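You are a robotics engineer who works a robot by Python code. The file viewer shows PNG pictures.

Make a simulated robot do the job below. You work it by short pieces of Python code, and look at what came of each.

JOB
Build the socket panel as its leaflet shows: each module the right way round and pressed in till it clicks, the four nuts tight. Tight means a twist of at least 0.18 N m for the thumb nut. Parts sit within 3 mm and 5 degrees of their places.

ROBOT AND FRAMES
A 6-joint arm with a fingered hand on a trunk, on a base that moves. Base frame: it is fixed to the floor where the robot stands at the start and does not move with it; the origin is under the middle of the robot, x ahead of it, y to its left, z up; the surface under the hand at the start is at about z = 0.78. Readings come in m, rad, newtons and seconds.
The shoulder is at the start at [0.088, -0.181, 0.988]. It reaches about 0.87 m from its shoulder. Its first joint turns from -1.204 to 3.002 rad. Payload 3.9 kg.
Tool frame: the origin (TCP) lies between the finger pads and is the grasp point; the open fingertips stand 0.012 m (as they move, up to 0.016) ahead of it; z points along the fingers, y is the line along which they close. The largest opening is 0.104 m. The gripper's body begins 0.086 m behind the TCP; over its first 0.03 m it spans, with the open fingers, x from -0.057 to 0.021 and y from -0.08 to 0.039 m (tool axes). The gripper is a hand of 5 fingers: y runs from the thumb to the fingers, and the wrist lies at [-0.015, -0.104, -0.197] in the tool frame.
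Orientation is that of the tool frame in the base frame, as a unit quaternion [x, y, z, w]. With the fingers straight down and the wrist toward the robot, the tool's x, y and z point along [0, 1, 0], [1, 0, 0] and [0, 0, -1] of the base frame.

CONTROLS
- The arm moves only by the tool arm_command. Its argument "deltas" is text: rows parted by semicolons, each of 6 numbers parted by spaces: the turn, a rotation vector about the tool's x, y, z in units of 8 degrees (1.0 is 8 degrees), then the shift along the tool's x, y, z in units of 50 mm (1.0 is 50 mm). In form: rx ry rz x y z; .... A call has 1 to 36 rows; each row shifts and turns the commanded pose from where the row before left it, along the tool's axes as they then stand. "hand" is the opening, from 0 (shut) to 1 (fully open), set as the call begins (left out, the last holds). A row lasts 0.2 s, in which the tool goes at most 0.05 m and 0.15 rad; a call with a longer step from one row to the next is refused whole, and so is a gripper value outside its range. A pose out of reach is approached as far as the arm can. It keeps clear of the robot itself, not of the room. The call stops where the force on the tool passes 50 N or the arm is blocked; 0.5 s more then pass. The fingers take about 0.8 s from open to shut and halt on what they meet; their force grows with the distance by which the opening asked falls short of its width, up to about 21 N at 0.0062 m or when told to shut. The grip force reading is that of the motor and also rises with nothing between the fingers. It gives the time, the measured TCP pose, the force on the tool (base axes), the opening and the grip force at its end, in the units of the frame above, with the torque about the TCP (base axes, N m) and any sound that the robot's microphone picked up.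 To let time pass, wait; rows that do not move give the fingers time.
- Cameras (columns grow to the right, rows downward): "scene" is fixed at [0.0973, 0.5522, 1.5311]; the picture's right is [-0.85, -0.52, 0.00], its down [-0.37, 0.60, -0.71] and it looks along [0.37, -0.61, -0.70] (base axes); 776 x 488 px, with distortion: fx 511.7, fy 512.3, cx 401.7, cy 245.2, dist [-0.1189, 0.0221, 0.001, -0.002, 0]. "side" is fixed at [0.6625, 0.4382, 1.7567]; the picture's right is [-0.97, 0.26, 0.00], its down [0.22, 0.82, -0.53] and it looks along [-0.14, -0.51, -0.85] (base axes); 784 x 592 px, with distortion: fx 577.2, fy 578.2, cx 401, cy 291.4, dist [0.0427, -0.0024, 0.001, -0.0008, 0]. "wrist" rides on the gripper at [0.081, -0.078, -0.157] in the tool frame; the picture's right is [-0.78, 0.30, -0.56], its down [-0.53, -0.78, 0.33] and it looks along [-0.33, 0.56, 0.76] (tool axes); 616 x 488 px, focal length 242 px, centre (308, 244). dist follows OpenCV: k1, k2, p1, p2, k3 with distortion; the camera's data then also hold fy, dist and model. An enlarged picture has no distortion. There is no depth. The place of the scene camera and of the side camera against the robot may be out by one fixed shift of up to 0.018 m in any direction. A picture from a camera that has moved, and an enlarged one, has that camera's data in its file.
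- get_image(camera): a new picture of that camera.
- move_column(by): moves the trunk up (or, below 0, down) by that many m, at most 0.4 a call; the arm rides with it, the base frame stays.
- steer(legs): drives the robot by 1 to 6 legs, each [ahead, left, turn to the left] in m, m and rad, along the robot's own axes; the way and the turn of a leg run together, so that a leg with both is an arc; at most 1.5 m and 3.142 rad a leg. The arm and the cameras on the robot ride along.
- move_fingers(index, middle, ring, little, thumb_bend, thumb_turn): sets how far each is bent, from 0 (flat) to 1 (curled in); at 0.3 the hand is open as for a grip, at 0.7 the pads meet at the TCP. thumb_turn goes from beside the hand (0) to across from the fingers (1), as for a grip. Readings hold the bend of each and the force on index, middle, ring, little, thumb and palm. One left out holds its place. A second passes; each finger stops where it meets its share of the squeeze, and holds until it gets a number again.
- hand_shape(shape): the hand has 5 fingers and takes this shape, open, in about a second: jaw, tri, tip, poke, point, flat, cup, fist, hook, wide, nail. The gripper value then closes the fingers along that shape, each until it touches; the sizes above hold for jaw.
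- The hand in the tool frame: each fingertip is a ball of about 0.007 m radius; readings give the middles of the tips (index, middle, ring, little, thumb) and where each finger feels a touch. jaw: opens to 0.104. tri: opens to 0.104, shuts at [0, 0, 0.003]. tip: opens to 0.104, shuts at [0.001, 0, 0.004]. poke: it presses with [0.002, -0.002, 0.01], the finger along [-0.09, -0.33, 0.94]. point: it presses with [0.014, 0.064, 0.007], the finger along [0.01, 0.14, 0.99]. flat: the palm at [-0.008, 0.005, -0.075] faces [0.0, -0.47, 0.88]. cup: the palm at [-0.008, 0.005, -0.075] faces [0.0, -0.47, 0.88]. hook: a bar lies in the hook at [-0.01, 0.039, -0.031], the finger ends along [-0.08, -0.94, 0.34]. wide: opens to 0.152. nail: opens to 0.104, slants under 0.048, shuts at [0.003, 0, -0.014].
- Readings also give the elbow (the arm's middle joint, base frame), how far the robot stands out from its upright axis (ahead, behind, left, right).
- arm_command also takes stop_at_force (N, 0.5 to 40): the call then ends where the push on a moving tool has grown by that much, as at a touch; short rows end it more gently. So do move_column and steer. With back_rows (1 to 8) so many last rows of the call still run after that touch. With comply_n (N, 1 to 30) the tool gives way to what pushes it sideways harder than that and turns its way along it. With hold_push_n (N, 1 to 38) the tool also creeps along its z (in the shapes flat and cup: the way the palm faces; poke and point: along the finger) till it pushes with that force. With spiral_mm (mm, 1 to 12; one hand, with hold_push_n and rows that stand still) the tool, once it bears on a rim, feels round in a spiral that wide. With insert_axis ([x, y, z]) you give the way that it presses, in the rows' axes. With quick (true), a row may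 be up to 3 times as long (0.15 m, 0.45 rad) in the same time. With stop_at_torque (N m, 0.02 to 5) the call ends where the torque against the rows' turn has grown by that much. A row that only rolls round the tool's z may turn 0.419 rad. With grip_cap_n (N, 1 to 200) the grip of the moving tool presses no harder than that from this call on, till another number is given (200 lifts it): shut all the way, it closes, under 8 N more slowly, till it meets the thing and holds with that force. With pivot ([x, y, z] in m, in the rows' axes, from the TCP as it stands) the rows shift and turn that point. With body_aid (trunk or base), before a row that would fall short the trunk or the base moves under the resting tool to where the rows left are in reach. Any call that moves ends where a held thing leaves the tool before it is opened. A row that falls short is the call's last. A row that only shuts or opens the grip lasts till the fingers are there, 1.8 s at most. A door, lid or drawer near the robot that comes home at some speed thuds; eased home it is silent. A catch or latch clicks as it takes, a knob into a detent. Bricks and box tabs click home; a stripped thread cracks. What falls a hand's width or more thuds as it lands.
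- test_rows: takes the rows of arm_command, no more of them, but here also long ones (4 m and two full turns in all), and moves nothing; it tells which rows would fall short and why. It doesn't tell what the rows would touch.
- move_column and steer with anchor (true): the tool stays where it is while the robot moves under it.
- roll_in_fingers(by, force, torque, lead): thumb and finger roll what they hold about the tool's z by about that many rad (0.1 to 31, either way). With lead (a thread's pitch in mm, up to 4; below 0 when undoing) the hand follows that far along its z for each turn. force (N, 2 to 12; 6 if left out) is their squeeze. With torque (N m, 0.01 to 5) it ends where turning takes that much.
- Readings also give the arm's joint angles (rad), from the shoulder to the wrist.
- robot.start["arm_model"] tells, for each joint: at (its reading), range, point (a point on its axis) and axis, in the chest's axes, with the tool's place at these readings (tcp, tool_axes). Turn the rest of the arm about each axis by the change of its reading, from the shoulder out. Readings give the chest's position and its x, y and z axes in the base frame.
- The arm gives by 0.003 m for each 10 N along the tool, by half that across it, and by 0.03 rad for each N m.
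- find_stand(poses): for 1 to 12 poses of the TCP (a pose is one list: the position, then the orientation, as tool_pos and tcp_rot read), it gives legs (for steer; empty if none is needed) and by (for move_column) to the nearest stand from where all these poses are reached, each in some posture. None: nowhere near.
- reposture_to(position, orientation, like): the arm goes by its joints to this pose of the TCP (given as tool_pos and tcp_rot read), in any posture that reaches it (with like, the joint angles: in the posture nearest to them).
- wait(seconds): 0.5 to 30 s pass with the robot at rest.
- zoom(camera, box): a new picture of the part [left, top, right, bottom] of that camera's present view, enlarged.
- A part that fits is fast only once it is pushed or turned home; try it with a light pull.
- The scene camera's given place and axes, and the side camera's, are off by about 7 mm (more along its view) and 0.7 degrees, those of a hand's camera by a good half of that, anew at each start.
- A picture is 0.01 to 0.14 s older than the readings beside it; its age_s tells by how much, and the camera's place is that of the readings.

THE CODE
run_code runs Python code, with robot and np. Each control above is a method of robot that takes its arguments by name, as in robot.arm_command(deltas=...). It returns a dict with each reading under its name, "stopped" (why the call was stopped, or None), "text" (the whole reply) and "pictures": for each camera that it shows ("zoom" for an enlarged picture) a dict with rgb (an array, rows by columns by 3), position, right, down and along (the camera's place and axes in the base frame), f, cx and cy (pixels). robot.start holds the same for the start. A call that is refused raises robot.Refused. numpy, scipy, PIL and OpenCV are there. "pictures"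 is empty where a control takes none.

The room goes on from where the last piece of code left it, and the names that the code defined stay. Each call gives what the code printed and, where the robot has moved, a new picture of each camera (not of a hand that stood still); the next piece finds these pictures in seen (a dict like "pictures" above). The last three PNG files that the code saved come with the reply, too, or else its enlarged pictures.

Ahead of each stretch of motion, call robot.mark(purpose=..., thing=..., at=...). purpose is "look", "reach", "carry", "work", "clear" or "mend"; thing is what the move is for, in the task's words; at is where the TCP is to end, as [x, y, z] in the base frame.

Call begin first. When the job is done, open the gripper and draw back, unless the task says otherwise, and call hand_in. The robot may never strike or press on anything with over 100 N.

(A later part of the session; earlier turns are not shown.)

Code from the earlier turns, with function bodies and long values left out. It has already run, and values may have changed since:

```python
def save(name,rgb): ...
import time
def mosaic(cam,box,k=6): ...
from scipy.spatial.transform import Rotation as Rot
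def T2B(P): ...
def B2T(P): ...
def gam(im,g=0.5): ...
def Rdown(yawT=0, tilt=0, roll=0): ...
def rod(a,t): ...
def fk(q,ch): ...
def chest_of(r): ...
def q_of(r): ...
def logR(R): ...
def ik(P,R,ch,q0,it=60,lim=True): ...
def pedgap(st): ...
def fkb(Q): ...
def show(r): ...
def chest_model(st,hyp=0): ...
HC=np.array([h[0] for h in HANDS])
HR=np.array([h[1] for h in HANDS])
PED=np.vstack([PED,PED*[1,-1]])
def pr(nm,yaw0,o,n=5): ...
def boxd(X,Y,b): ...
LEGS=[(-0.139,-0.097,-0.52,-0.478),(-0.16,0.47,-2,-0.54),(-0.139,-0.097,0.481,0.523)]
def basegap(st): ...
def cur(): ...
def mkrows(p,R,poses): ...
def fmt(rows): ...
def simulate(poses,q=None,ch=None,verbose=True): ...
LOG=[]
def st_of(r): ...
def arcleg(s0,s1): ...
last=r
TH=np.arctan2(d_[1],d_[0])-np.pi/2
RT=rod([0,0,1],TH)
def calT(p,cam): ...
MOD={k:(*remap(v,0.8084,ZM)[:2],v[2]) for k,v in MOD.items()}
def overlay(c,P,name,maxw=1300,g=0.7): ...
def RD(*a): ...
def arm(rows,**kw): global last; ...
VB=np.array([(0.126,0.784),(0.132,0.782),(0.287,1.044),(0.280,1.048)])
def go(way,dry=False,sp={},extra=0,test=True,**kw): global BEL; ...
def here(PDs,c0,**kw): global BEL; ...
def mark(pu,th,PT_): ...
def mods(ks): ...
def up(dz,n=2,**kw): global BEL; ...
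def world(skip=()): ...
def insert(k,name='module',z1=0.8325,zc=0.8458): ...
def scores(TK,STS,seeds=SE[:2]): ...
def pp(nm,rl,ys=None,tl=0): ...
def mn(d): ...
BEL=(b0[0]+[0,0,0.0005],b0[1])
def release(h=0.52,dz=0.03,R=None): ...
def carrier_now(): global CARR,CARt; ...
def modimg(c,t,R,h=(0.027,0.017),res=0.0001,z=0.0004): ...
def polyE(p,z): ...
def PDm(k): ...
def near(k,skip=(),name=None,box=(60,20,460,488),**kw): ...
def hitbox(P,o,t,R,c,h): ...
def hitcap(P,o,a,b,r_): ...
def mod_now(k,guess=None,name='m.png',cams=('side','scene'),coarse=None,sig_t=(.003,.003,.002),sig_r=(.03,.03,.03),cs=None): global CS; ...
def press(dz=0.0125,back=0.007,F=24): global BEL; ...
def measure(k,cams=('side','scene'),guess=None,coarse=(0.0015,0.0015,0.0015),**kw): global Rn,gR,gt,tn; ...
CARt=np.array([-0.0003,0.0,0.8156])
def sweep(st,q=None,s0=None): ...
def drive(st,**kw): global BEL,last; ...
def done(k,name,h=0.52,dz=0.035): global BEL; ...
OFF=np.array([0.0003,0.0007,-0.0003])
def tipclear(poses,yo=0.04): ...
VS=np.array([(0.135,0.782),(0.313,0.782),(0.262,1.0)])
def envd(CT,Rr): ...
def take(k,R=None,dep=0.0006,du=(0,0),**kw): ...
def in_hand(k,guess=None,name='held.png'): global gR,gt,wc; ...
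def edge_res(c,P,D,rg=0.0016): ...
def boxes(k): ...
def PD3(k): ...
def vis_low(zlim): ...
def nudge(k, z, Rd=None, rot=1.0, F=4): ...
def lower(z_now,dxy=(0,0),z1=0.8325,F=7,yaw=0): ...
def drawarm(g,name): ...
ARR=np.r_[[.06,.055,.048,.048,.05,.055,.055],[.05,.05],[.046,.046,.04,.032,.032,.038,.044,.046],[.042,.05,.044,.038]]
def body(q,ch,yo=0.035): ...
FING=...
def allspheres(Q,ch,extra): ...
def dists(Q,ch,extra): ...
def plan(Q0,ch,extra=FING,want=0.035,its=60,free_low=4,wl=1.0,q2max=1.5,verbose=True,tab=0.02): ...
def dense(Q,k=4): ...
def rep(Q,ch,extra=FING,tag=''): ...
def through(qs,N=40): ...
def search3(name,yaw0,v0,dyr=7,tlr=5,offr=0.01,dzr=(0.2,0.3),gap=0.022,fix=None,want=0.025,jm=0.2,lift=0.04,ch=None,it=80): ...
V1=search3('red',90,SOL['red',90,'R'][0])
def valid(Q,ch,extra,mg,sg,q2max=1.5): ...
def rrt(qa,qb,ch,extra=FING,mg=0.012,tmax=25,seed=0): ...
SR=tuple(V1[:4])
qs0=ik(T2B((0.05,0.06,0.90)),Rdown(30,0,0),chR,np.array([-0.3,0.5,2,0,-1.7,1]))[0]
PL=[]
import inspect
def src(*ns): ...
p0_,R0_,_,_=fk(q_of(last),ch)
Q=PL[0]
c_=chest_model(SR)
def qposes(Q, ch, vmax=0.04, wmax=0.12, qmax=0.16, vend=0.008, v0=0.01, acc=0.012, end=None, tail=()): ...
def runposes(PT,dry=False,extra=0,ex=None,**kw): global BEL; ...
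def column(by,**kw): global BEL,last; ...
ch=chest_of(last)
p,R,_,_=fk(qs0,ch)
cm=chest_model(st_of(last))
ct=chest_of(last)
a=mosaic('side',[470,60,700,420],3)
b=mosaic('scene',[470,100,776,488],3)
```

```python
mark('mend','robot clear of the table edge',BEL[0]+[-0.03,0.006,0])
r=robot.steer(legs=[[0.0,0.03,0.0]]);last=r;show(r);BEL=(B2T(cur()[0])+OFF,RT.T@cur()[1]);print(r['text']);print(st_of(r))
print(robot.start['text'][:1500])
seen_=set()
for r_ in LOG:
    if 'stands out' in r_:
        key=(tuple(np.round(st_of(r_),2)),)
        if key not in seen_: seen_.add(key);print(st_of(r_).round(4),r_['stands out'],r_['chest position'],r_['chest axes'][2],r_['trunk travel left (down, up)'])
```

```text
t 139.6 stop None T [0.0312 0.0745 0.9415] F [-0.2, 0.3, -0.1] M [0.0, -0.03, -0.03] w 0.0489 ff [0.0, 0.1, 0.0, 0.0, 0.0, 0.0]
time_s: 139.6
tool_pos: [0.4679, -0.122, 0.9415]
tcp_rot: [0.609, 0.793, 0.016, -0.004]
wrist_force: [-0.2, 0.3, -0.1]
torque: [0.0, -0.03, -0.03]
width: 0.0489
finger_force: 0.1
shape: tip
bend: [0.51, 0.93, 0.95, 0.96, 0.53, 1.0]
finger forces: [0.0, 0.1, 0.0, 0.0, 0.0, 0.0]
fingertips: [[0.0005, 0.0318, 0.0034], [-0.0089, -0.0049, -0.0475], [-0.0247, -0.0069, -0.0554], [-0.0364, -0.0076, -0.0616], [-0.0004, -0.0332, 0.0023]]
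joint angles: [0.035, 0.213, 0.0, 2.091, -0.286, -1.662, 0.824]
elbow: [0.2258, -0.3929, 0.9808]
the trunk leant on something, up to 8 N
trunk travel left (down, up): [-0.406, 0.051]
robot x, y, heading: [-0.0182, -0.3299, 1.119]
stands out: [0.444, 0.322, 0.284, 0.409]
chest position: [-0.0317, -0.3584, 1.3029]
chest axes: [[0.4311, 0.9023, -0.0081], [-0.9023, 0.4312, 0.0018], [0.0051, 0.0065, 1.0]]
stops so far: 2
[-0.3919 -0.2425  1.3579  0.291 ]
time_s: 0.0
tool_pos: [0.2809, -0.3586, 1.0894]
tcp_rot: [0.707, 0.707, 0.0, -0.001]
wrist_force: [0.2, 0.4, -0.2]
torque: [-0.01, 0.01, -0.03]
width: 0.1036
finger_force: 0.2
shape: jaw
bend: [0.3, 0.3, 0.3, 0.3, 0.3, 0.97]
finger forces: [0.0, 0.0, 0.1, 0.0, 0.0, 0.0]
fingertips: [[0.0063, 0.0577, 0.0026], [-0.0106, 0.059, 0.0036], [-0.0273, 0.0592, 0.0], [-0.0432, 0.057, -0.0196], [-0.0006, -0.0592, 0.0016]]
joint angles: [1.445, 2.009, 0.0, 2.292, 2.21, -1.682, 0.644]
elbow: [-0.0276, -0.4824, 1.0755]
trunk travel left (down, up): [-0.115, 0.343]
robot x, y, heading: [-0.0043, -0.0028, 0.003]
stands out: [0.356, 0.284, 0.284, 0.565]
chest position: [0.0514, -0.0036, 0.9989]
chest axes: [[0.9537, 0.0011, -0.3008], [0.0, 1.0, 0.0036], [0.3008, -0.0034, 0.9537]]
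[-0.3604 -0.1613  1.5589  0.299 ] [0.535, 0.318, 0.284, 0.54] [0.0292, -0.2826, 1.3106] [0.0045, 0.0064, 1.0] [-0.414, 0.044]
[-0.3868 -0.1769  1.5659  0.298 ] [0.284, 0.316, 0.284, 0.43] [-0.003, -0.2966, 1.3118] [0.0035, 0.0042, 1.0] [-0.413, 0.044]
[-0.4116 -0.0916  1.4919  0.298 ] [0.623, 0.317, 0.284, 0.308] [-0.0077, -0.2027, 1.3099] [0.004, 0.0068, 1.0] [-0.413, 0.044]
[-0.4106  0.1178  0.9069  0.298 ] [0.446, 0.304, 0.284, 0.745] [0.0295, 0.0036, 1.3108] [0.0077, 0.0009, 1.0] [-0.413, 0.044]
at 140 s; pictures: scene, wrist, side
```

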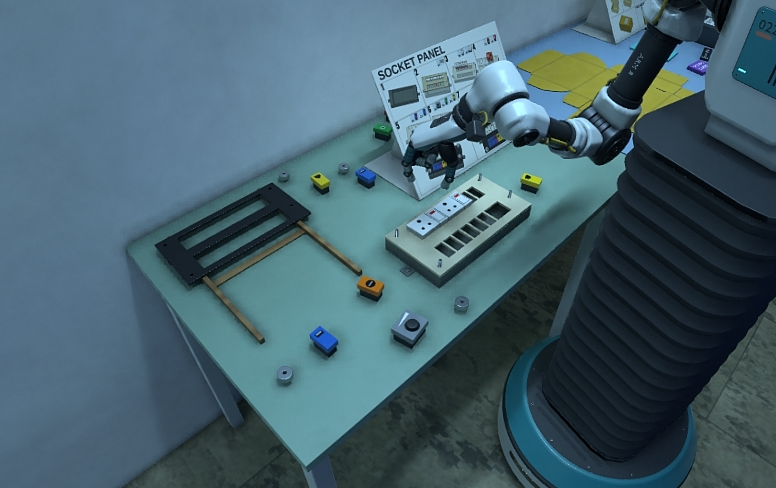

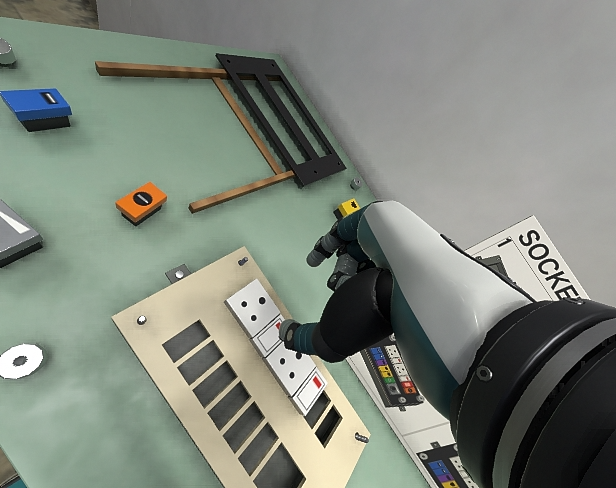

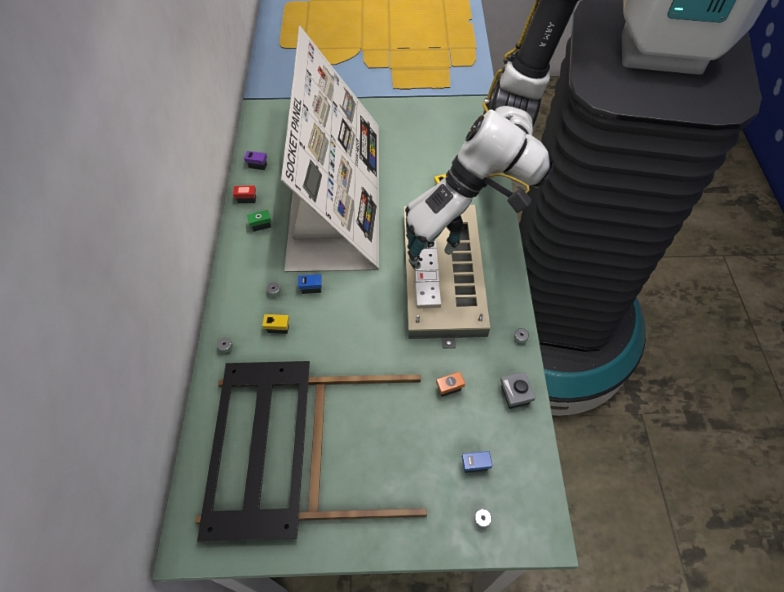

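```python
PED=np.array([[0.19,0.17],[0.054,0.19],[-0.1,0.19],[-0.29,0.17],[0.19,-0.17],[0.054,-0.19],[-0.1,-0.19],[-0.29,-0.17]])
print(pedgap(st_of(last)).round(3),basegap(st_of(last)))
_basegap=lambda st:np.array([boxd(st[0],st[1],b)-0.284 for b in LEGS])
def basegap(st): return _basegap(st)-0.025
t0=time.time()
res=[]
for dzr in((0.285,0.295),(0.2,0.34)):
    for dyr,tlr,offr in((7,5,0.01),(12,10,0.01)):
        print(dzr,dyr,tlr);res.append(search3('red',90,V1,dyr=dyr,tlr=tlr,offr=offr,dzr=dzr,gap=0.012))
print('here');res.append(search3('red',90,V1,dyr=12,tlr=10,fix=st_of(last),ch=chest_of(last),gap=-1))
print(time.time()-t0)
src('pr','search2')
```

```text
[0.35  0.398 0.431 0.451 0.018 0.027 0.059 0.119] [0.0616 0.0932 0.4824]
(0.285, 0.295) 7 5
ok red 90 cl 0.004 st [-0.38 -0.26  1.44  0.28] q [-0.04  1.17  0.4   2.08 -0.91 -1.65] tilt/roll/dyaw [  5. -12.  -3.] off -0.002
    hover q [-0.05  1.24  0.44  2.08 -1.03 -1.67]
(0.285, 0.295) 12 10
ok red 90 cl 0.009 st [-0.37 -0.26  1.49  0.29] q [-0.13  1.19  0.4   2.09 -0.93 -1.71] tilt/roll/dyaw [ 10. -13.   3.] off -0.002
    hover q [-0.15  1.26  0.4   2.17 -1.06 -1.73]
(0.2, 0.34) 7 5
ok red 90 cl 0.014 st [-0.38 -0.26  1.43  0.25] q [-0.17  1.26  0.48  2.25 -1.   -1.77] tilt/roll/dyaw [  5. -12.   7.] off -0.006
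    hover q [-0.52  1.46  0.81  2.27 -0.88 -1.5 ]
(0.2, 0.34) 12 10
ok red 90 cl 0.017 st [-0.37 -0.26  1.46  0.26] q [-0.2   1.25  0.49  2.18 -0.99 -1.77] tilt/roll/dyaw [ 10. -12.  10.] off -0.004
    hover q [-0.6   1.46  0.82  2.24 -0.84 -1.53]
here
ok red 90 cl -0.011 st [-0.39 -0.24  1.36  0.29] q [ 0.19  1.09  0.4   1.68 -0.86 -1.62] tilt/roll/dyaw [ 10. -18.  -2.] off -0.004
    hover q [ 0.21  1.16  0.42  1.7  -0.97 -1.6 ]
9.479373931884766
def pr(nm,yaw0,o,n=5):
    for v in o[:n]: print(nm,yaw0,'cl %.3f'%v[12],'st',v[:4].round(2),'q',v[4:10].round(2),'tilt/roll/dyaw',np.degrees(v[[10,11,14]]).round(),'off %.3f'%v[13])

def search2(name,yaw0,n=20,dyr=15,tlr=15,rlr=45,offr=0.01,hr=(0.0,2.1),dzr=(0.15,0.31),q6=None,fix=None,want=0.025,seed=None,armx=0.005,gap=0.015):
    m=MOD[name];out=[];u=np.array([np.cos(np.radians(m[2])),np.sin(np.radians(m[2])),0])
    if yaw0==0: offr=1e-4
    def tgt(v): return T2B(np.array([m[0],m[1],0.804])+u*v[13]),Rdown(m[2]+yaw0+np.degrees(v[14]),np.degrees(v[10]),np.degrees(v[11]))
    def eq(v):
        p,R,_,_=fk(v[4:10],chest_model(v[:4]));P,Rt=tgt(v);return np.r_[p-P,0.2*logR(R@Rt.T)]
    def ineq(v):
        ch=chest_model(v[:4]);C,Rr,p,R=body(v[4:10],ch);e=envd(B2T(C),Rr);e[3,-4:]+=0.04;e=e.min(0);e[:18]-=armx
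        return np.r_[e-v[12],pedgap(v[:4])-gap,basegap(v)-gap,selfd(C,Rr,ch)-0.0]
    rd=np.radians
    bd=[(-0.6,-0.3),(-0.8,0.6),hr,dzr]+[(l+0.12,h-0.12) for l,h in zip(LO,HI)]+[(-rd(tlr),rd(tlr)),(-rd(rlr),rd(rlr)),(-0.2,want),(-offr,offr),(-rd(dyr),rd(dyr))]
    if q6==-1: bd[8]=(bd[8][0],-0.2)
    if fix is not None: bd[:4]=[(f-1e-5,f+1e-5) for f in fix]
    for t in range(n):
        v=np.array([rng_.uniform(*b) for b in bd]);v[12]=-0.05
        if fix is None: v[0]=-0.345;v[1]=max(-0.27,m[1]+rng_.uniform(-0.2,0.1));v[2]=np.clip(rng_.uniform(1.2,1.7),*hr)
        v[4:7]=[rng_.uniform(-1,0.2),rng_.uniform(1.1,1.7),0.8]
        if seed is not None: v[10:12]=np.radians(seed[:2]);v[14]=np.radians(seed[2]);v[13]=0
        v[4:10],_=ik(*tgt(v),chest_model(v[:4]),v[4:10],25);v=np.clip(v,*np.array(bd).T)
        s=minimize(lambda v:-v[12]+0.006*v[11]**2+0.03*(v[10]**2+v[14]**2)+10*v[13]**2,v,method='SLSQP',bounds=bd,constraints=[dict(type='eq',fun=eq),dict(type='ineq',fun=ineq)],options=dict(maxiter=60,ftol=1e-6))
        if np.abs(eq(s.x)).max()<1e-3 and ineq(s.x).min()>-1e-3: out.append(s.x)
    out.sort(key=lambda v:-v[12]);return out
at 140 s; pictures: none, as the robot has not moved
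```

```python
ca,cb=calT(a,'side'),calT(b,'scene')
stc=(-0.3651,-0.2524,1.3669)
def ray(c,uv): d=np.array(c['along'])+np.array(c['right'])*(uv[0]-c['cx'])/c['f']+np.array(c['down'])*(uv[1]-c['cy'])/c['f'];return np.array(c['position']),d/np.linalg.norm(d)
def tri2(r1,r2):
    A=sum(np.eye(3)-np.outer(d,d) for o,d in(r1,r2));b_=sum((np.eye(3)-np.outer(d,d))@o for o,d in(r1,r2));p=np.linalg.solve(A,b_);return p,np.linalg.norm(np.cross(p-r1[0],r1[1]))
def loc(p): return np.r_[rod([0,0,1],-stc[2])[:2,:2]@(p[:2]-stc[:2]),p[2]]
print(a['rgb'].shape,b['rgb'].shape)
for u1,u2 in(((387,156),(479,144)),((744,192),(810,318))):
    p,e=tri2(ray(ca,u1),ray(cb,u2));print(loc(p),e)
z_=p[2]
def onz(c,uv,z): o,d=ray(c,uv);return o+d*(z-o[2])/d[2]
for uv in((254,4),(251,55),(262,82),(278,104),(320,134),(387,156),(683,188),(744,192),(780,170)): print('side',loc(onz(ca,uv,z_)).round(3))
for uv in((570,4),(448,47),(430,72),(428,92),(442,118),(479,144),(810,318),(900,328)): print('scene',loc(onz(cb,uv,z_)).round(3))
# overlay old outline at several heights + table edge
old=np.array([[0.175,0.07],[0.165,0.125],[0.135,0.152],[0.09,0.158],[-0.2,0.158],[-0.2,-0.158],[0.09,-0.158],[0.135,-0.152],[0.165,-0.125],[0.175,-0.07],[0.175,0.07]])
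pl=np.vstack([np.linspace(old[i],old[i+1],12) for i in range(len(old)-1)])@rod([0,0,1],stc[2])[:2,:2].T+stc[:2]
P=np.vstack([np.c_[pl,np.full(len(pl),z)] for z in(0.3,0.7785,z_)]+[np.c_[np.full(100,-0.168),np.linspace(-0.5,0.3,100),np.full(100,0.7785)]])
overlay(ca,P,'a.png',g=0.6);overlay(cb,P,'b.png',g=0.5)
```

```text
(1075, 787, 3) (1146, 929, 3)
[ 0.1496 -0.082   1.074 ] 0.0002973359469963866
[0.1448 0.1154 1.0753] 0.0007305748939896588
side [ 0.025 -0.162  1.075]
side [ 0.074 -0.162  1.075]
side [ 0.098 -0.155  1.075]
side [ 0.116 -0.145  1.075]
side [ 0.139 -0.12   1.075]
side [ 0.151 -0.082  1.075]
side [0.149 0.082 1.075]
side [0.146 0.115 1.075]
side [0.123 0.137 1.075]
scene [-0.043 -0.16   1.075]
scene [ 0.074 -0.166  1.075]
scene [ 0.11  -0.151  1.075]
scene [ 0.13  -0.136  1.075]
scene [ 0.148 -0.111  1.075]
scene [ 0.152 -0.081  1.075]
scene [0.143 0.115 1.075]
scene [0.113 0.144 1.075]
at 140 s; pictures: a.png, b.png
```

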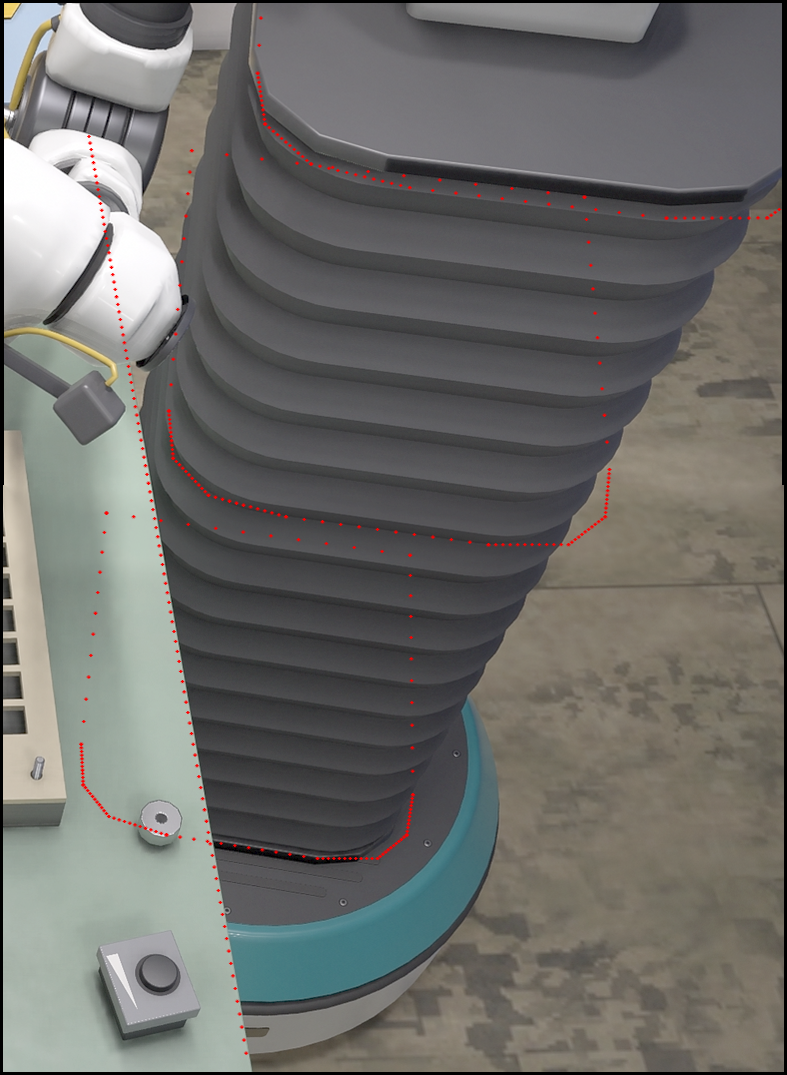

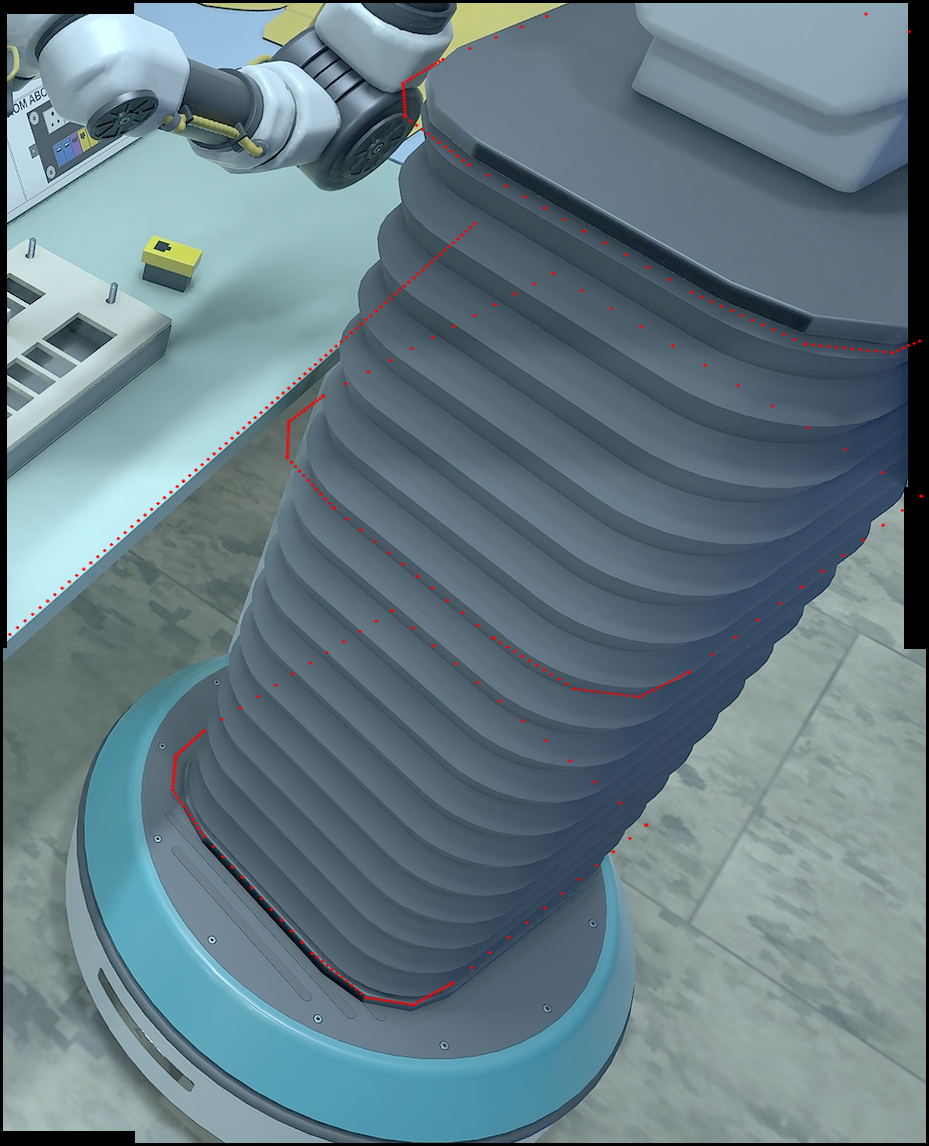

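```python
PED=np.array([[0.168,0.172],[-0.31,0.172],[0.168,-0.172],[-0.31,-0.172]])
def basegap(st): return _basegap(st)-0.015
def chest_model(st,hyp=0):
    X,Y,h,dz=st;hb=h+TH;pitch=0.007+0.6*max(0,1-2*(dz+0.115)/0.458)
    Rz_=rod([0,0,1],hb);pos=T2B([X,Y,0])+Rz_@np.array([-0.0264+0.273*np.sin(pitch),-0.002,0.7388+dz+0.273*np.cos(pitch)])
    return pos,Rz_@rod([0,1,0],pitch)
cm=chest_model(st_of(last));ct=chest_of(last);print(ct[0]-cm[0],np.degrees(logR(ct[1]@cm[1].T)),pedgap(stc),pedgap(st_of(last)))
import io,contextlib
def broad(name,yaw0,n=20,dyr=12,tlr=12,seed=0,Yr=(-0.3,0.35),hr=(0.6,1.9),dzr=(0.12,0.34),gap=0.015,**kw):
    rg=np.random.default_rng(seed);m=MOD[name];out=[]
    for i in range(n):
        h=rg.uniform(*hr);st=np.array([0,rg.uniform(*Yr),h,rg.uniform(*dzr)]);st[0]=(pedgap(st).min()-gap)
        roll=rg.uniform(-30,30);R=Rdown(m[2]+yaw0,0,roll);P=T2B([m[0],m[1],0.805]);best=None
        for j in range(4):
            q0=np.array([rg.uniform(-0.5,0.8),rg.uniform(0.8,1.4),0.8,rg.uniform(-2.5,2.5),rg.choice([-1,1]),rg.uniform(-2.5,2.5)]);q,e=ik(P,R,chest_model(st),q0,30)
            if best is None or e<best[1]: best=(q,e)
        v0=np.r_[st,best[0],0,np.radians(roll),-0.03,0,0];buf=io.StringIO()
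        with contextlib.redirect_stdout(buf): v=search3(name,yaw0,v0,dyr=dyr,tlr=tlr,dzr=dzr,gap=gap,it=50,**kw)
        if buf.getvalue().startswith('ok'): out.append(v)
    out.sort(key=lambda v:-v[12]);return out
t0=time.time();BR={}
for y0 in(90,-90,0):
    BR[y0]=broad('red',y0,n=12);pr('red',y0,BR[y0],6);print(time.time()-t0)
```

```text
[-0.0046 -0.0056  0.0001] [-0.0111  0.1198  0.3456] [ 0.3315  0.4283 -0.0054  0.0914] [0.3565 0.4575 0.0203 0.1213]
red 90 cl 0.017 st [-0.37 -0.27  1.47  0.27] q [-0.2   1.23  0.47  2.2  -0.98 -1.85] tilt/roll/dyaw [  8. -14.  12.] off -0.001
red 90 cl -0.021 st [-0.4  -0.25  1.54  0.21] q [-0.81  1.16  0.41  0.02  0.92  0.94] tilt/roll/dyaw [  0. -18.  -1.] off -0.001
red 90 cl -0.021 st [-0.4  -0.19  1.32  0.16] q [-0.92  1.38  0.61  0.09  0.89  0.94] tilt/roll/dyaw [ -0. -18.  -1.] off -0.001
red 90 cl -0.021 st [-0.39 -0.2   1.36  0.22] q [-0.61  1.19  0.52 -0.25  0.85  0.96] tilt/roll/dyaw [  0. -19.  -1.] off -0.001
red 90 cl -0.021 st [-0.39 -0.22  1.37  0.23] q [-0.53  1.17  0.51 -0.33  0.83  0.98] tilt/roll/dyaw [  0. -19.  -1.] off -0.001
red 90 cl -0.028 st [-0.38 -0.23  1.4   0.27] q [-0.42  1.07  0.4  -0.39  0.83  0.89] tilt/roll/dyaw [ -0. -21.  -1.] off -0.001
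30.3302583694458
red -90 cl 0.013 st [-0.36 -0.21  1.57  0.25] q [-0.95  1.42  0.84 -1.69  1.04 -0.37] tilt/roll/dyaw [ 4. 24. -4.] off -0.002
red -90 cl -0.021 st [-0.43  0.12  1.34  0.12] q [-0.82  1.37  0.43  1.51 -1.    1.99] tilt/roll/dyaw [-2. 14. -1.] off -0.000
red -90 cl -0.021 st [-0.43  0.1   1.36  0.12] q [-0.76  1.35  0.4   1.46 -1.03  1.98] tilt/roll/dyaw [-2. 14. -0.] off -0.000
red -90 cl -0.021 st [-0.39  0.15  1.31  0.19] q [-0.69  1.24  0.43  1.37 -0.95  1.98] tilt/roll/dyaw [ 1. 12. -0.] off -0.001
red -90 cl -0.021 st [-0.41  0.02  1.18  0.21] q [ 0.29  1.04  0.4   0.33 -1.24  2.06] tilt/roll/dyaw [-2. 12.  0.] off -0.000
red -90 cl -0.021 st [-0.4  -0.    1.2   0.22] q [ 0.28  1.03  0.4   0.33 -1.26  2.08] tilt/roll/dyaw [-2. 12.  0.] off -0.000
59.42829966545105
red 0 cl 0.005 st [-0.36 -0.21  1.54  0.26] q [-0.71  1.35  0.83 -2.14  0.93 -2.15] tilt/roll/dyaw [  4. -33.  -2.] off -0.010
red 0 cl 0.001 st [-0.36 -0.23  1.57  0.31] q [-0.95  1.15  0.7  -2.66 -0.31 -0.99] tilt/roll/dyaw [-0. 24.  6.] off -0.007
red 0 cl 0.001 st [-0.35 -0.07  1.57  0.33] q [-0.79  1.03  0.4   2.66 -0.48 -0.31] tilt/roll/dyaw [10. 10. -1.] off -0.010
red 0 cl 0.001 st [-0.35 -0.07  1.57  0.33] q [-0.79  1.03  0.4   2.66 -0.48 -0.31] tilt/roll/dyaw [10. 10. -1.] off -0.010
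red 0 cl -0.027 st [-0.4   0.2   1.23  0.2 ] q [-0.65  1.21  0.4   1.64 -0.38 -0.27] tilt/roll/dyaw [  6. -32.  12.] off -0.009
red 0 cl -0.031 st [-0.42  0.15  1.01  0.21] q [ 0.19  1.07  0.4   0.47 -0.57  0.27] tilt/roll/dyaw [ -2. -28.  -0.] off -0.002
85.55570912361145
at 140 s; pictures: none, as the robot has not moved
```

```python
def basegap(st): return _basegap(st)-0.025
v=BR[90][0]
V2=search3('red',90,v,dyr=10,tlr=8,gap=0.015,dzr=(0.2,0.3));print(V2[:4],_basegap(V2),pedgap(V2))
for dY in(0,0.01,0.02):
  for dX in(0,-0.007):
    search3('red',90,V2,dyr=12,tlr=10,gap=-1,fix=V2[:4]+[dX,dY,0,0])
c_=chest_model(V2[:4]);L,Rr,C,R2,tp=allspheres(np.array([V2[4:10],V2[15:]]),c_,FING);e=envd(C.reshape(-1,3),np.tile(R2,2)).reshape(4,2,-1)
for w,nm in enumerate(('board','wedge','wall')):
    for j in range(2): print(nm,j,[(int(i),round(float(e[w,j,i]),3),round(float(R2[i]),3)) for i in np.argsort(e[w,j])[:4]])
print(HC,HR,ARR)
```

```text
ok red 90 cl 0.017 st [-0.37 -0.25  1.46  0.26] q [-0.19  1.23  0.44  2.19 -1.01 -1.82] tilt/roll/dyaw [  8. -13.  10.] off -0.004
    hover q [-0.65  1.46  0.82  2.3  -0.83 -1.56]
[-0.3722 -0.2531  1.4619  0.2637] [0.04   0.0729 0.4863] [0.357  0.4089 0.015  0.0669]
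ok red 90 cl 0.017 st [-0.37 -0.25  1.46  0.26] q [-0.21  1.24  0.46  2.2  -1.   -1.82] tilt/roll/dyaw [  9. -13.  11.] off -0.003
    hover q [-0.65  1.46  0.83  2.28 -0.83 -1.56]
ok red 90 cl 0.013 st [-0.38 -0.25  1.46  0.26] q [-0.13  1.22  0.43  2.08 -0.99 -1.71] tilt/roll/dyaw [ 10. -12.   6.] off -0.004
    hover q [-0.41  1.37  0.7   2.14 -0.97 -1.65]
ok red 90 cl 0.016 st [-0.37 -0.24  1.46  0.26] q [-0.31  1.26  0.52  2.26 -0.95 -1.78] tilt/roll/dyaw [ 10. -13.   9.] off -0.004
    hover q [-0.66  1.46  0.83  2.24 -0.82 -1.49]
ok red 90 cl 0.013 st [-0.38 -0.24  1.46  0.26] q [-0.13  1.22  0.4   2.1  -1.   -1.78] tilt/roll/dyaw [ 10. -13.   7.] off -0.002
    hover q [-0.46  1.38  0.69  2.2  -0.95 -1.69]
ok red 90 cl 0.016 st [-0.37 -0.23  1.46  0.26] q [-0.21  1.23  0.4   2.23 -1.03 -1.85] tilt/roll/dyaw [  8. -12.   9.] off -0.005
    hover q [-0.76  1.46  0.7   2.66 -0.85 -1.79]
ok red 90 cl 0.012 st [-0.38 -0.23  1.46  0.26] q [-0.18  1.23  0.4   2.15 -0.99 -1.78] tilt/roll/dyaw [ 10. -13.   6.] off -0.002
    hover q [-0.29  1.31  0.4   2.39 -1.09 -1.81]
board 0 [(13, 0.017, 0.032), (14, 0.019, 0.038), (12, 0.028, 0.032), (15, 0.037, 0.044)]
board 1 [(30, 0.017, 0.023), (15, 0.045, 0.044), (31, 0.05, 0.014), (14, 0.051, 0.038)]
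wedge 0 [(30, 0.017, 0.023), (31, 0.059, 0.014), (14, 0.068, 0.038), (13, 0.068, 0.032)]
wedge 1 [(30, 0.031, 0.023), (31, 0.072, 0.014), (27, 0.082, 0.015), (34, 0.085, 0.011)]
wall 0 [(18, 0.017, 0.05), (35, 0.017, 0.011), (28, 0.018, 0.015), (25, 0.019, 0.019)]
wall 1 [(18, 0.017, 0.05), (19, 0.021, 0.044), (35, 0.021, 0.011), (23, 0.021, 0.026)]
[[-0.015 -0.058 -0.135]
 [-0.004 -0.035 -0.112]
 [-0.029 -0.035 -0.112]
 [ 0.004 -0.008 -0.098]
 [-0.038 -0.008 -0.098]
 [-0.017 -0.008 -0.098]
 [ 0.009  0.018 -0.08 ]
 [-0.043  0.015 -0.078]
 [-0.017  0.022 -0.086]
 [ 0.082 -0.081 -0.161]
 [ 0.048 -0.081 -0.161]
 [ 0.003 -0.035 -0.07 ]
 [ 0.    -0.035 -0.04 ]
 [ 0.006  0.038 -0.042]
 [-0.045  0.035 -0.05 ]] [0.034 0.026 0.026 0.019 0.019 0.02  0.015 0.015 0.016 0.023 0.014 0.017 0.013 0.011 0.011] [0.06  0.055 0.048 0.048 0.05  0.055 0.055 0.05  0.05  0.046 0.046 0.04  0.032 0.032 0.038 0.044 0.046 0.042 0.05  0.044 0.038]
at 140 s; pictures: none, as the robot has not moved
```

```python
mark('reach','red module',np.array([*MOD['red'][:2],0.806]))
r=column(V2[3]-st_of(last)[3]);print([l for l in r['text'].split('\n') if 'leant' in l or 'stop' in l]);assert r['stopped'] is None
r=drive(V2[:4]);print([l for l in r['text'].split('\n') if 'leant' in l or 'stop' in l])
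cm=chest_model(st_of(last));ct=chest_of(last);print(ct[0]-cm[0],np.degrees(logR(ct[1]@cm[1].T)),pedgap(st_of(last)))
cm=chest_model(V2[:4]);print('vs plan',B2T(ct[0])-B2T(cm[0]),np.degrees(logR(ct[1]@cm[1].T)))
```

```text
t 140.7 stop None T [0.0321 0.0749 0.9142] F [0.6, -0.1, 0.0] M [-0.03, 0.0, 0.0] w 0.0489 ff [0.1, 0.0, 0.0, 0.0, 0.0, 0.0]
stance [-0.3917 -0.2426  1.3579  0.264 ] q [ 0.04  0.21  2.1  -0.29 -1.67  0.82]
['stops so far: 2']
sweep min [0.131 0.187 0.37  0.083 0.015 0.015] tcp path [[0.035, 0.079, 0.922], [0.03, 0.09, 0.922], [0.024, 0.101, 0.922], [0.019, 0.111, 0.922]]
t 142.1 stop None T [0.0169 0.1048 0.9131] F [-0.1, -0.1, 0.4] M [0.04, 0.0, -0.01] w 0.0489 ff [0.0, 0.0, 0.0, 0.0, 0.0, 0.0]
stance [-0.3722 -0.2551  1.4699  0.264 ]
['stops so far: 2']
[-0.0009 -0.0032 -0.0001] [-0.499   0.3758 -0.2551] [0.3584 0.4066 0.0162 0.0644]
vs plan [ 0.0001 -0.0054  0.0002] [-0.4975  0.3777  0.2011]
at 142 s; pictures: scene, wrist, side
```

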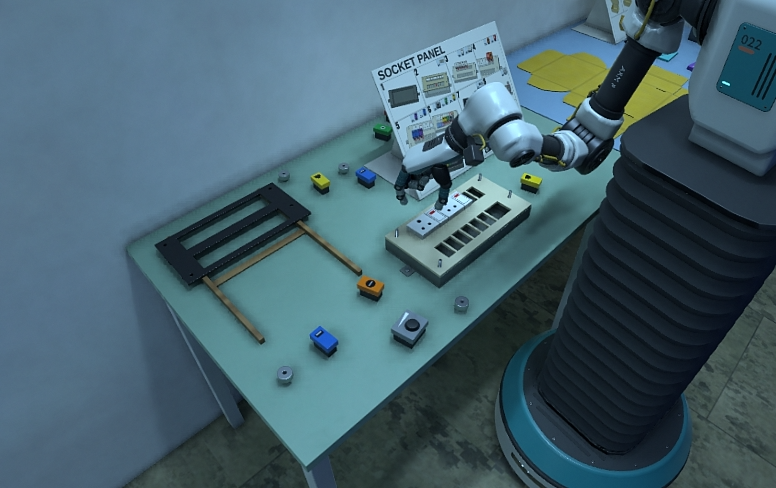

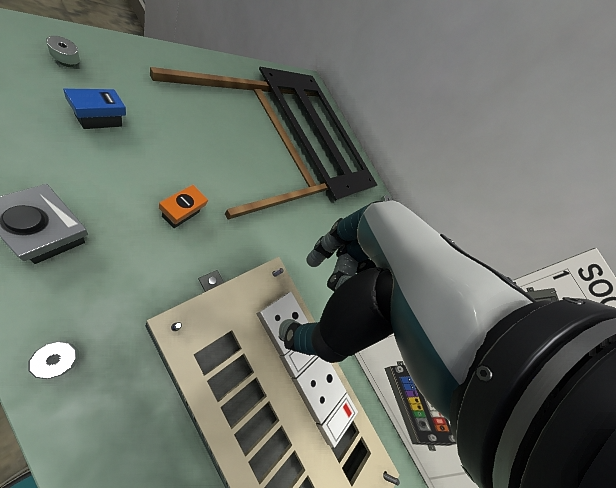

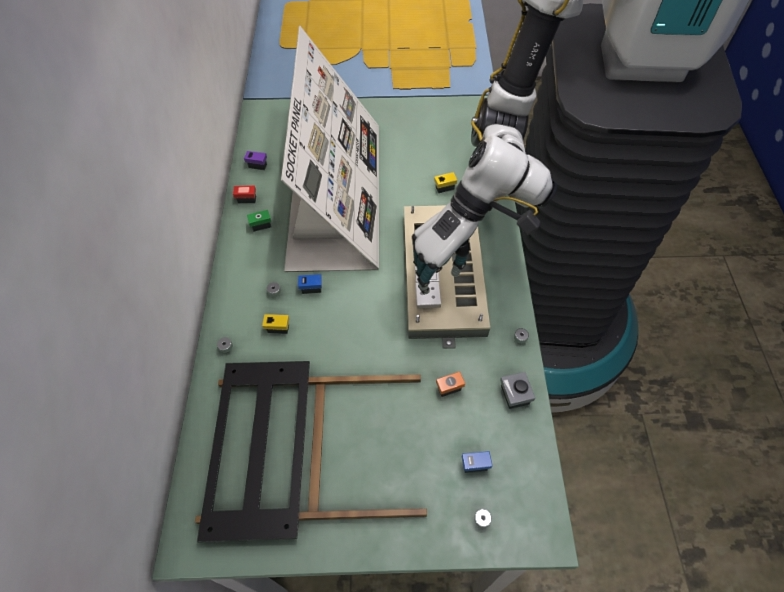

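```python
here(world(),CARt,box=(0,130,460,488),sig_r=(.003,)*3,coarse=(0.008,0.008,0.006),name='w.png')
ch=chest_of(last);p,R,_,_=fk(q_of(last),ch);print('model-true',B2T(p)-BEL[0],np.degrees(logR(RT.T@R@BEL[1].T)),'read-true',-OFF)
for tl in(0.1,3,5,8):
    v=search3('red',90,V2,dyr=12,tlr=tl,gap=-1,fix=st_of(last),ch=ch)
print(VB,VS)
```

```text
efit shift mm [-0.1  -0.47 -0.92] turn deg [-0.19 -0.03 -0.03] n [1395] of [1436] med res mm 0.164
tool [0.0182 0.1049 0.914 ] off mm [1.2 0.1 0.9] rot vs down [ 1.97 -0.71 34.45] roff [ 0.25 -0.01  0.15]
model-true [-0.0016 -0.0012  0.0019] [-0.1107 -0.2199 -0.1335] read-true [-0.0012 -0.0001 -0.0009]
ok red 90 cl 0.007 st [-0.37 -0.26  1.47  0.26] q [-0.24  1.23  0.4   2.43 -0.97 -1.79] tilt/roll/dyaw [  0. -11.   0.] off -0.004
    hover q [-0.27  1.31  0.41  2.45 -1.09 -1.8 ]
ok red 90 cl 0.011 st [-0.37 -0.26  1.47  0.26] q [-0.19  1.23  0.4   2.32 -1.   -1.81] tilt/roll/dyaw [  3. -12.   4.] off -0.005
    hover q [-0.38  1.33  0.45  2.59 -1.06 -1.83]
ok red 90 cl 0.014 st [-0.37 -0.26  1.47  0.26] q [-0.16  1.23  0.4   2.25 -1.02 -1.83] tilt/roll/dyaw [  5. -12.   7.] off -0.004
    hover q [-0.62  1.44  0.73  2.48 -0.88 -1.76]
ok red 90 cl 0.017 st [-0.37 -0.26  1.47  0.26] q [-0.21  1.24  0.47  2.22 -0.99 -1.8 ] tilt/roll/dyaw [  8. -13.  10.] off -0.004
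    hover q [-0.63  1.46  0.83  2.25 -0.82 -1.5 ]
[[0.126 0.784]
 [0.132 0.782]
 [0.287 1.044]
 [0.28  1.048]] [[0.135 0.782]
 [0.313 0.782]
 [0.262 1.   ]]
at 142 s; pictures: w.png
```

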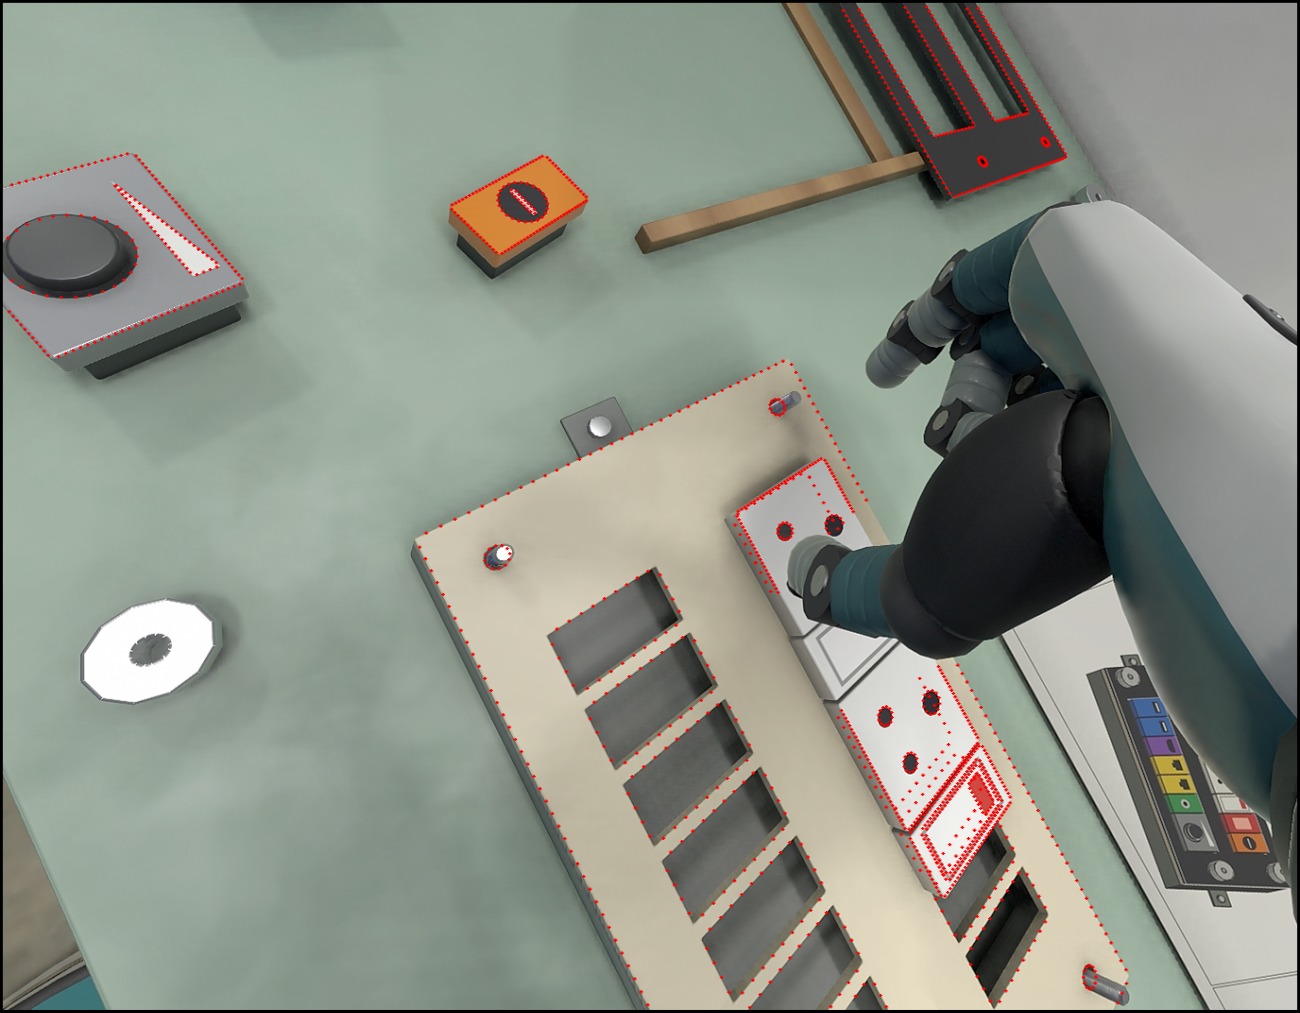

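```python
s_=inspect.getsource(search3).replace('it=80):','it=80,q4m=0.4,wo=10,wt=0.05,wy=0.05,wr=0.004,zc=0.808):').replace('jb[2]=(0.4,','jb[2]=(q4m,').replace('0.004*v[11]**2+0.05*(v[10]**2+v[14]**2)+10*v[13]**2','wr*v[11]**2+wt*v[10]**2+wy*v[14]**2+wo*v[13]**2').replace('m[1],0.808]','m[1],zc]').replace('def search3','def search4')
exec(s_)
for tl,q4m,dyr in((5,0.4,12),(5,0.3,12),(4,0.3,10),(3,0.3,12)):
    v=search4('red',90,V2,dyr=dyr,tlr=tl,gap=-1,fix=st_of(last),ch=ch,q4m=q4m,wo=2,wy=0.02,wr=0.002,zc=0.8085)
V3=search4('red',90,V2,dyr=10,tlr=5,gap=-1,fix=st_of(last),ch=ch,q4m=0.38,wo=2,wy=0.02,wr=0.002,zc=0.8085)
Q0=PL[0].copy();u=np.linspace(0,1,len(Q0))[:,None];Q0=Q0+(1-u)*(q_of(last)-Q0[0])+u*(V3[15:]-Q0[-1])
QR=plan(Q0,ch)
e,t_,sf,tp=dists(QR,ch,FING)
for i in range(0,40,2): print(i,QR[i].round(2),tp[i].round(3),e[i].min().round(3),e[i].argmin(),t_[i].min().round(3))
print(39,QR[39].round(2),tp[39].round(3),e[39].min().round(3))
```

```text
ok red 90 cl 0.014 st [-0.37 -0.26  1.47  0.26] q [-0.16  1.23  0.4   2.26 -1.01 -1.85] tilt/roll/dyaw [  5. -13.   8.] off -0.003
    hover q [-0.63  1.45  0.73  2.49 -0.88 -1.79]
ok red 90 cl 0.015 st [-0.37 -0.26  1.47  0.26] q [-0.1   1.22  0.35  2.2  -1.05 -1.86] tilt/roll/dyaw [  5. -13.   8.] off -0.004
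    hover q [-0.65  1.46  0.75  2.48 -0.87 -1.76]
ok red 90 cl 0.014 st [-0.37 -0.26  1.47  0.26] q [-0.08  1.22  0.33  2.21 -1.05 -1.88] tilt/roll/dyaw [  4. -13.   7.] off -0.003
    hover q [-0.56  1.39  0.59  2.66 -0.94 -1.87]
ok red 90 cl 0.012 st [-0.37 -0.26  1.47  0.26] q [-0.08  1.22  0.32  2.22 -1.05 -1.83] tilt/roll/dyaw [  3. -11.   5.] off -0.006
    hover q [-0.43  1.34  0.48  2.63 -1.04 -1.83]
ok red 90 cl 0.015 st [-0.37 -0.26  1.47  0.26] q [-0.14  1.23  0.38  2.24 -1.03 -1.87] tilt/roll/dyaw [  5. -14.   9.] off -0.003
    hover q [-0.64  1.45  0.74  2.5  -0.87 -1.8 ]
cost 0.329 env 0.015 at 0.99 sph 18 table 0.010 self 0.053 jm 0.30 q2max 1.50 q4min 0.74 |q6|min 0.86 len 0.60
0 [ 0.04  0.22  2.1  -0.28 -1.66  0.83] [0.017 0.104 0.916] 0.155 35 0.064
2 [ 0.06  0.34  2.05 -0.16 -1.69  0.67] [0.05  0.101 0.916] 0.143 35 0.064
4 [ 0.09  0.46  1.99 -0.03 -1.7   0.52] [0.083 0.097 0.916] 0.131 37 0.067
6 [ 0.12  0.57  1.92  0.11 -1.7   0.38] [0.116 0.092 0.917] 0.103 37 0.075
8 [ 0.16  0.66  1.83  0.25 -1.7   0.23] [0.148 0.087 0.919] 0.078 37 0.082
10 [ 0.19  0.75  1.74  0.39 -1.68  0.08] [0.18  0.081 0.921] 0.057 37 0.082
12 [ 0.23  0.84  1.64  0.54 -1.65 -0.06] [0.212 0.074 0.925] 0.042 37 0.083
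14 [ 0.26  0.91  1.53  0.68 -1.6  -0.21] [0.242 0.066 0.928] 0.036 37 0.086
16 [ 0.29  0.98  1.41  0.83 -1.55 -0.36] [0.272 0.057 0.933] 0.039 33 0.09
18 [ 0.31  1.05  1.3   0.97 -1.49 -0.51] [0.301 0.047 0.937] 0.035 32 0.096
20 [ 0.32  1.12  1.19  1.11 -1.43 -0.67] [0.326 0.033 0.941] 0.032 22 0.101
22 [ 0.28  1.18  1.12  1.25 -1.38 -0.85] [0.347 0.014 0.943] 0.031 22 0.103
24 [ 0.2   1.25  1.09  1.38 -1.34 -1.05] [ 0.362 -0.009  0.941] 0.033 24 0.101
26 [ 0.08  1.32  1.08  1.51 -1.3  -1.26] [ 0.372 -0.034  0.936] 0.034 30 0.096
28 [-0.05  1.38  1.07  1.62 -1.26 -1.48] [ 0.38  -0.058  0.929] 0.033 30 0.087
30 [-0.19  1.43  1.07  1.73 -1.2  -1.67] [ 0.388 -0.08   0.917] 0.033 30 0.074
32 [-0.33  1.47  1.05  1.84 -1.11 -1.84] [ 0.393 -0.102  0.899] 0.033 30 0.056
34 [-0.47  1.49  1.03  1.97 -1.01 -1.95] [ 0.397 -0.124  0.879] 0.032 30 0.036
36 [-0.58  1.5   0.98  2.14 -0.91 -1.97] [ 0.401 -0.148  0.861] 0.031 30 0.018
38 [-0.64  1.48  0.85  2.36 -0.86 -1.89] [ 0.409 -0.179  0.85 ] 0.022 18 0.01
39 [-0.64  1.45  0.74  2.5  -0.87 -1.8 ] [ 0.416 -0.198  0.852] 0.015
at 142 s; pictures: none, as the robot has not moved
```

```python
PT=qposes(QR[:36],ch,vmax=0.032,vend=0.008)
r=runposes(PT)
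near('red',box=(60,70,460,488),name='w.png')
p,R,_,_=fk(q_of(last),chest_of(last));print('model-true',B2T(p)-BEL[0],np.degrees(logR(RT.T@R@BEL[1].T)))
g=calT(mosaic('side',[150,0,560,330],2),'side');drawarm(g,'arm.png')
```

```text
rows 24 ikerr 0.0000 clear board/wedge/wall/table [0.03  0.046 0.033 0.084] self 0.067 jmargin 0.31 maxdq 0.16 |q6|min 0.96 qend [-0.53  1.5   1.01  2.05 -0.96 -1.97]
 env 0.030 at 0.57 sph 22 table 0.027 self 0.053 jm 0.31 q2max 1.50 q4min 1.01 |q6|min 0.96 len 0.53
t 147.4 stop None T [ 0.4005 -0.1337  0.8692] F [-0.3, -0.6, 0.5] M [-0.02, 0.02, -0.01] w 0.0489 ff [0.0, 0.1, 0.0, 0.0, 0.0, 0.0]
   stops so far : 2
   read-bel mm [2.9 2.1 0.6] deg [-0.   -0.03 -0.23] q [-0.69  1.59  1.01  2.24 -0.88 -2.02]
efit shift mm [1.56 1.69 0.36] turn deg [0.08 0.2  0.04] n [708] of [708] med res mm 0.087
tool [ 0.4    -0.1351  0.8691] off mm [-0.5 -1.3 -0.1] rot vs down [-41.33  -3.08 145.25] roff [-0.11 -0.09  0.07]
model-true [-0.0016 -0.0012  0.0037] [ 0.1224 -0.1443 -0.1304]
model-true at tcp [-0.0016 -0.0012  0.0037]
at 147 s; pictures: scene, wrist, side, w.png, arm.png
```

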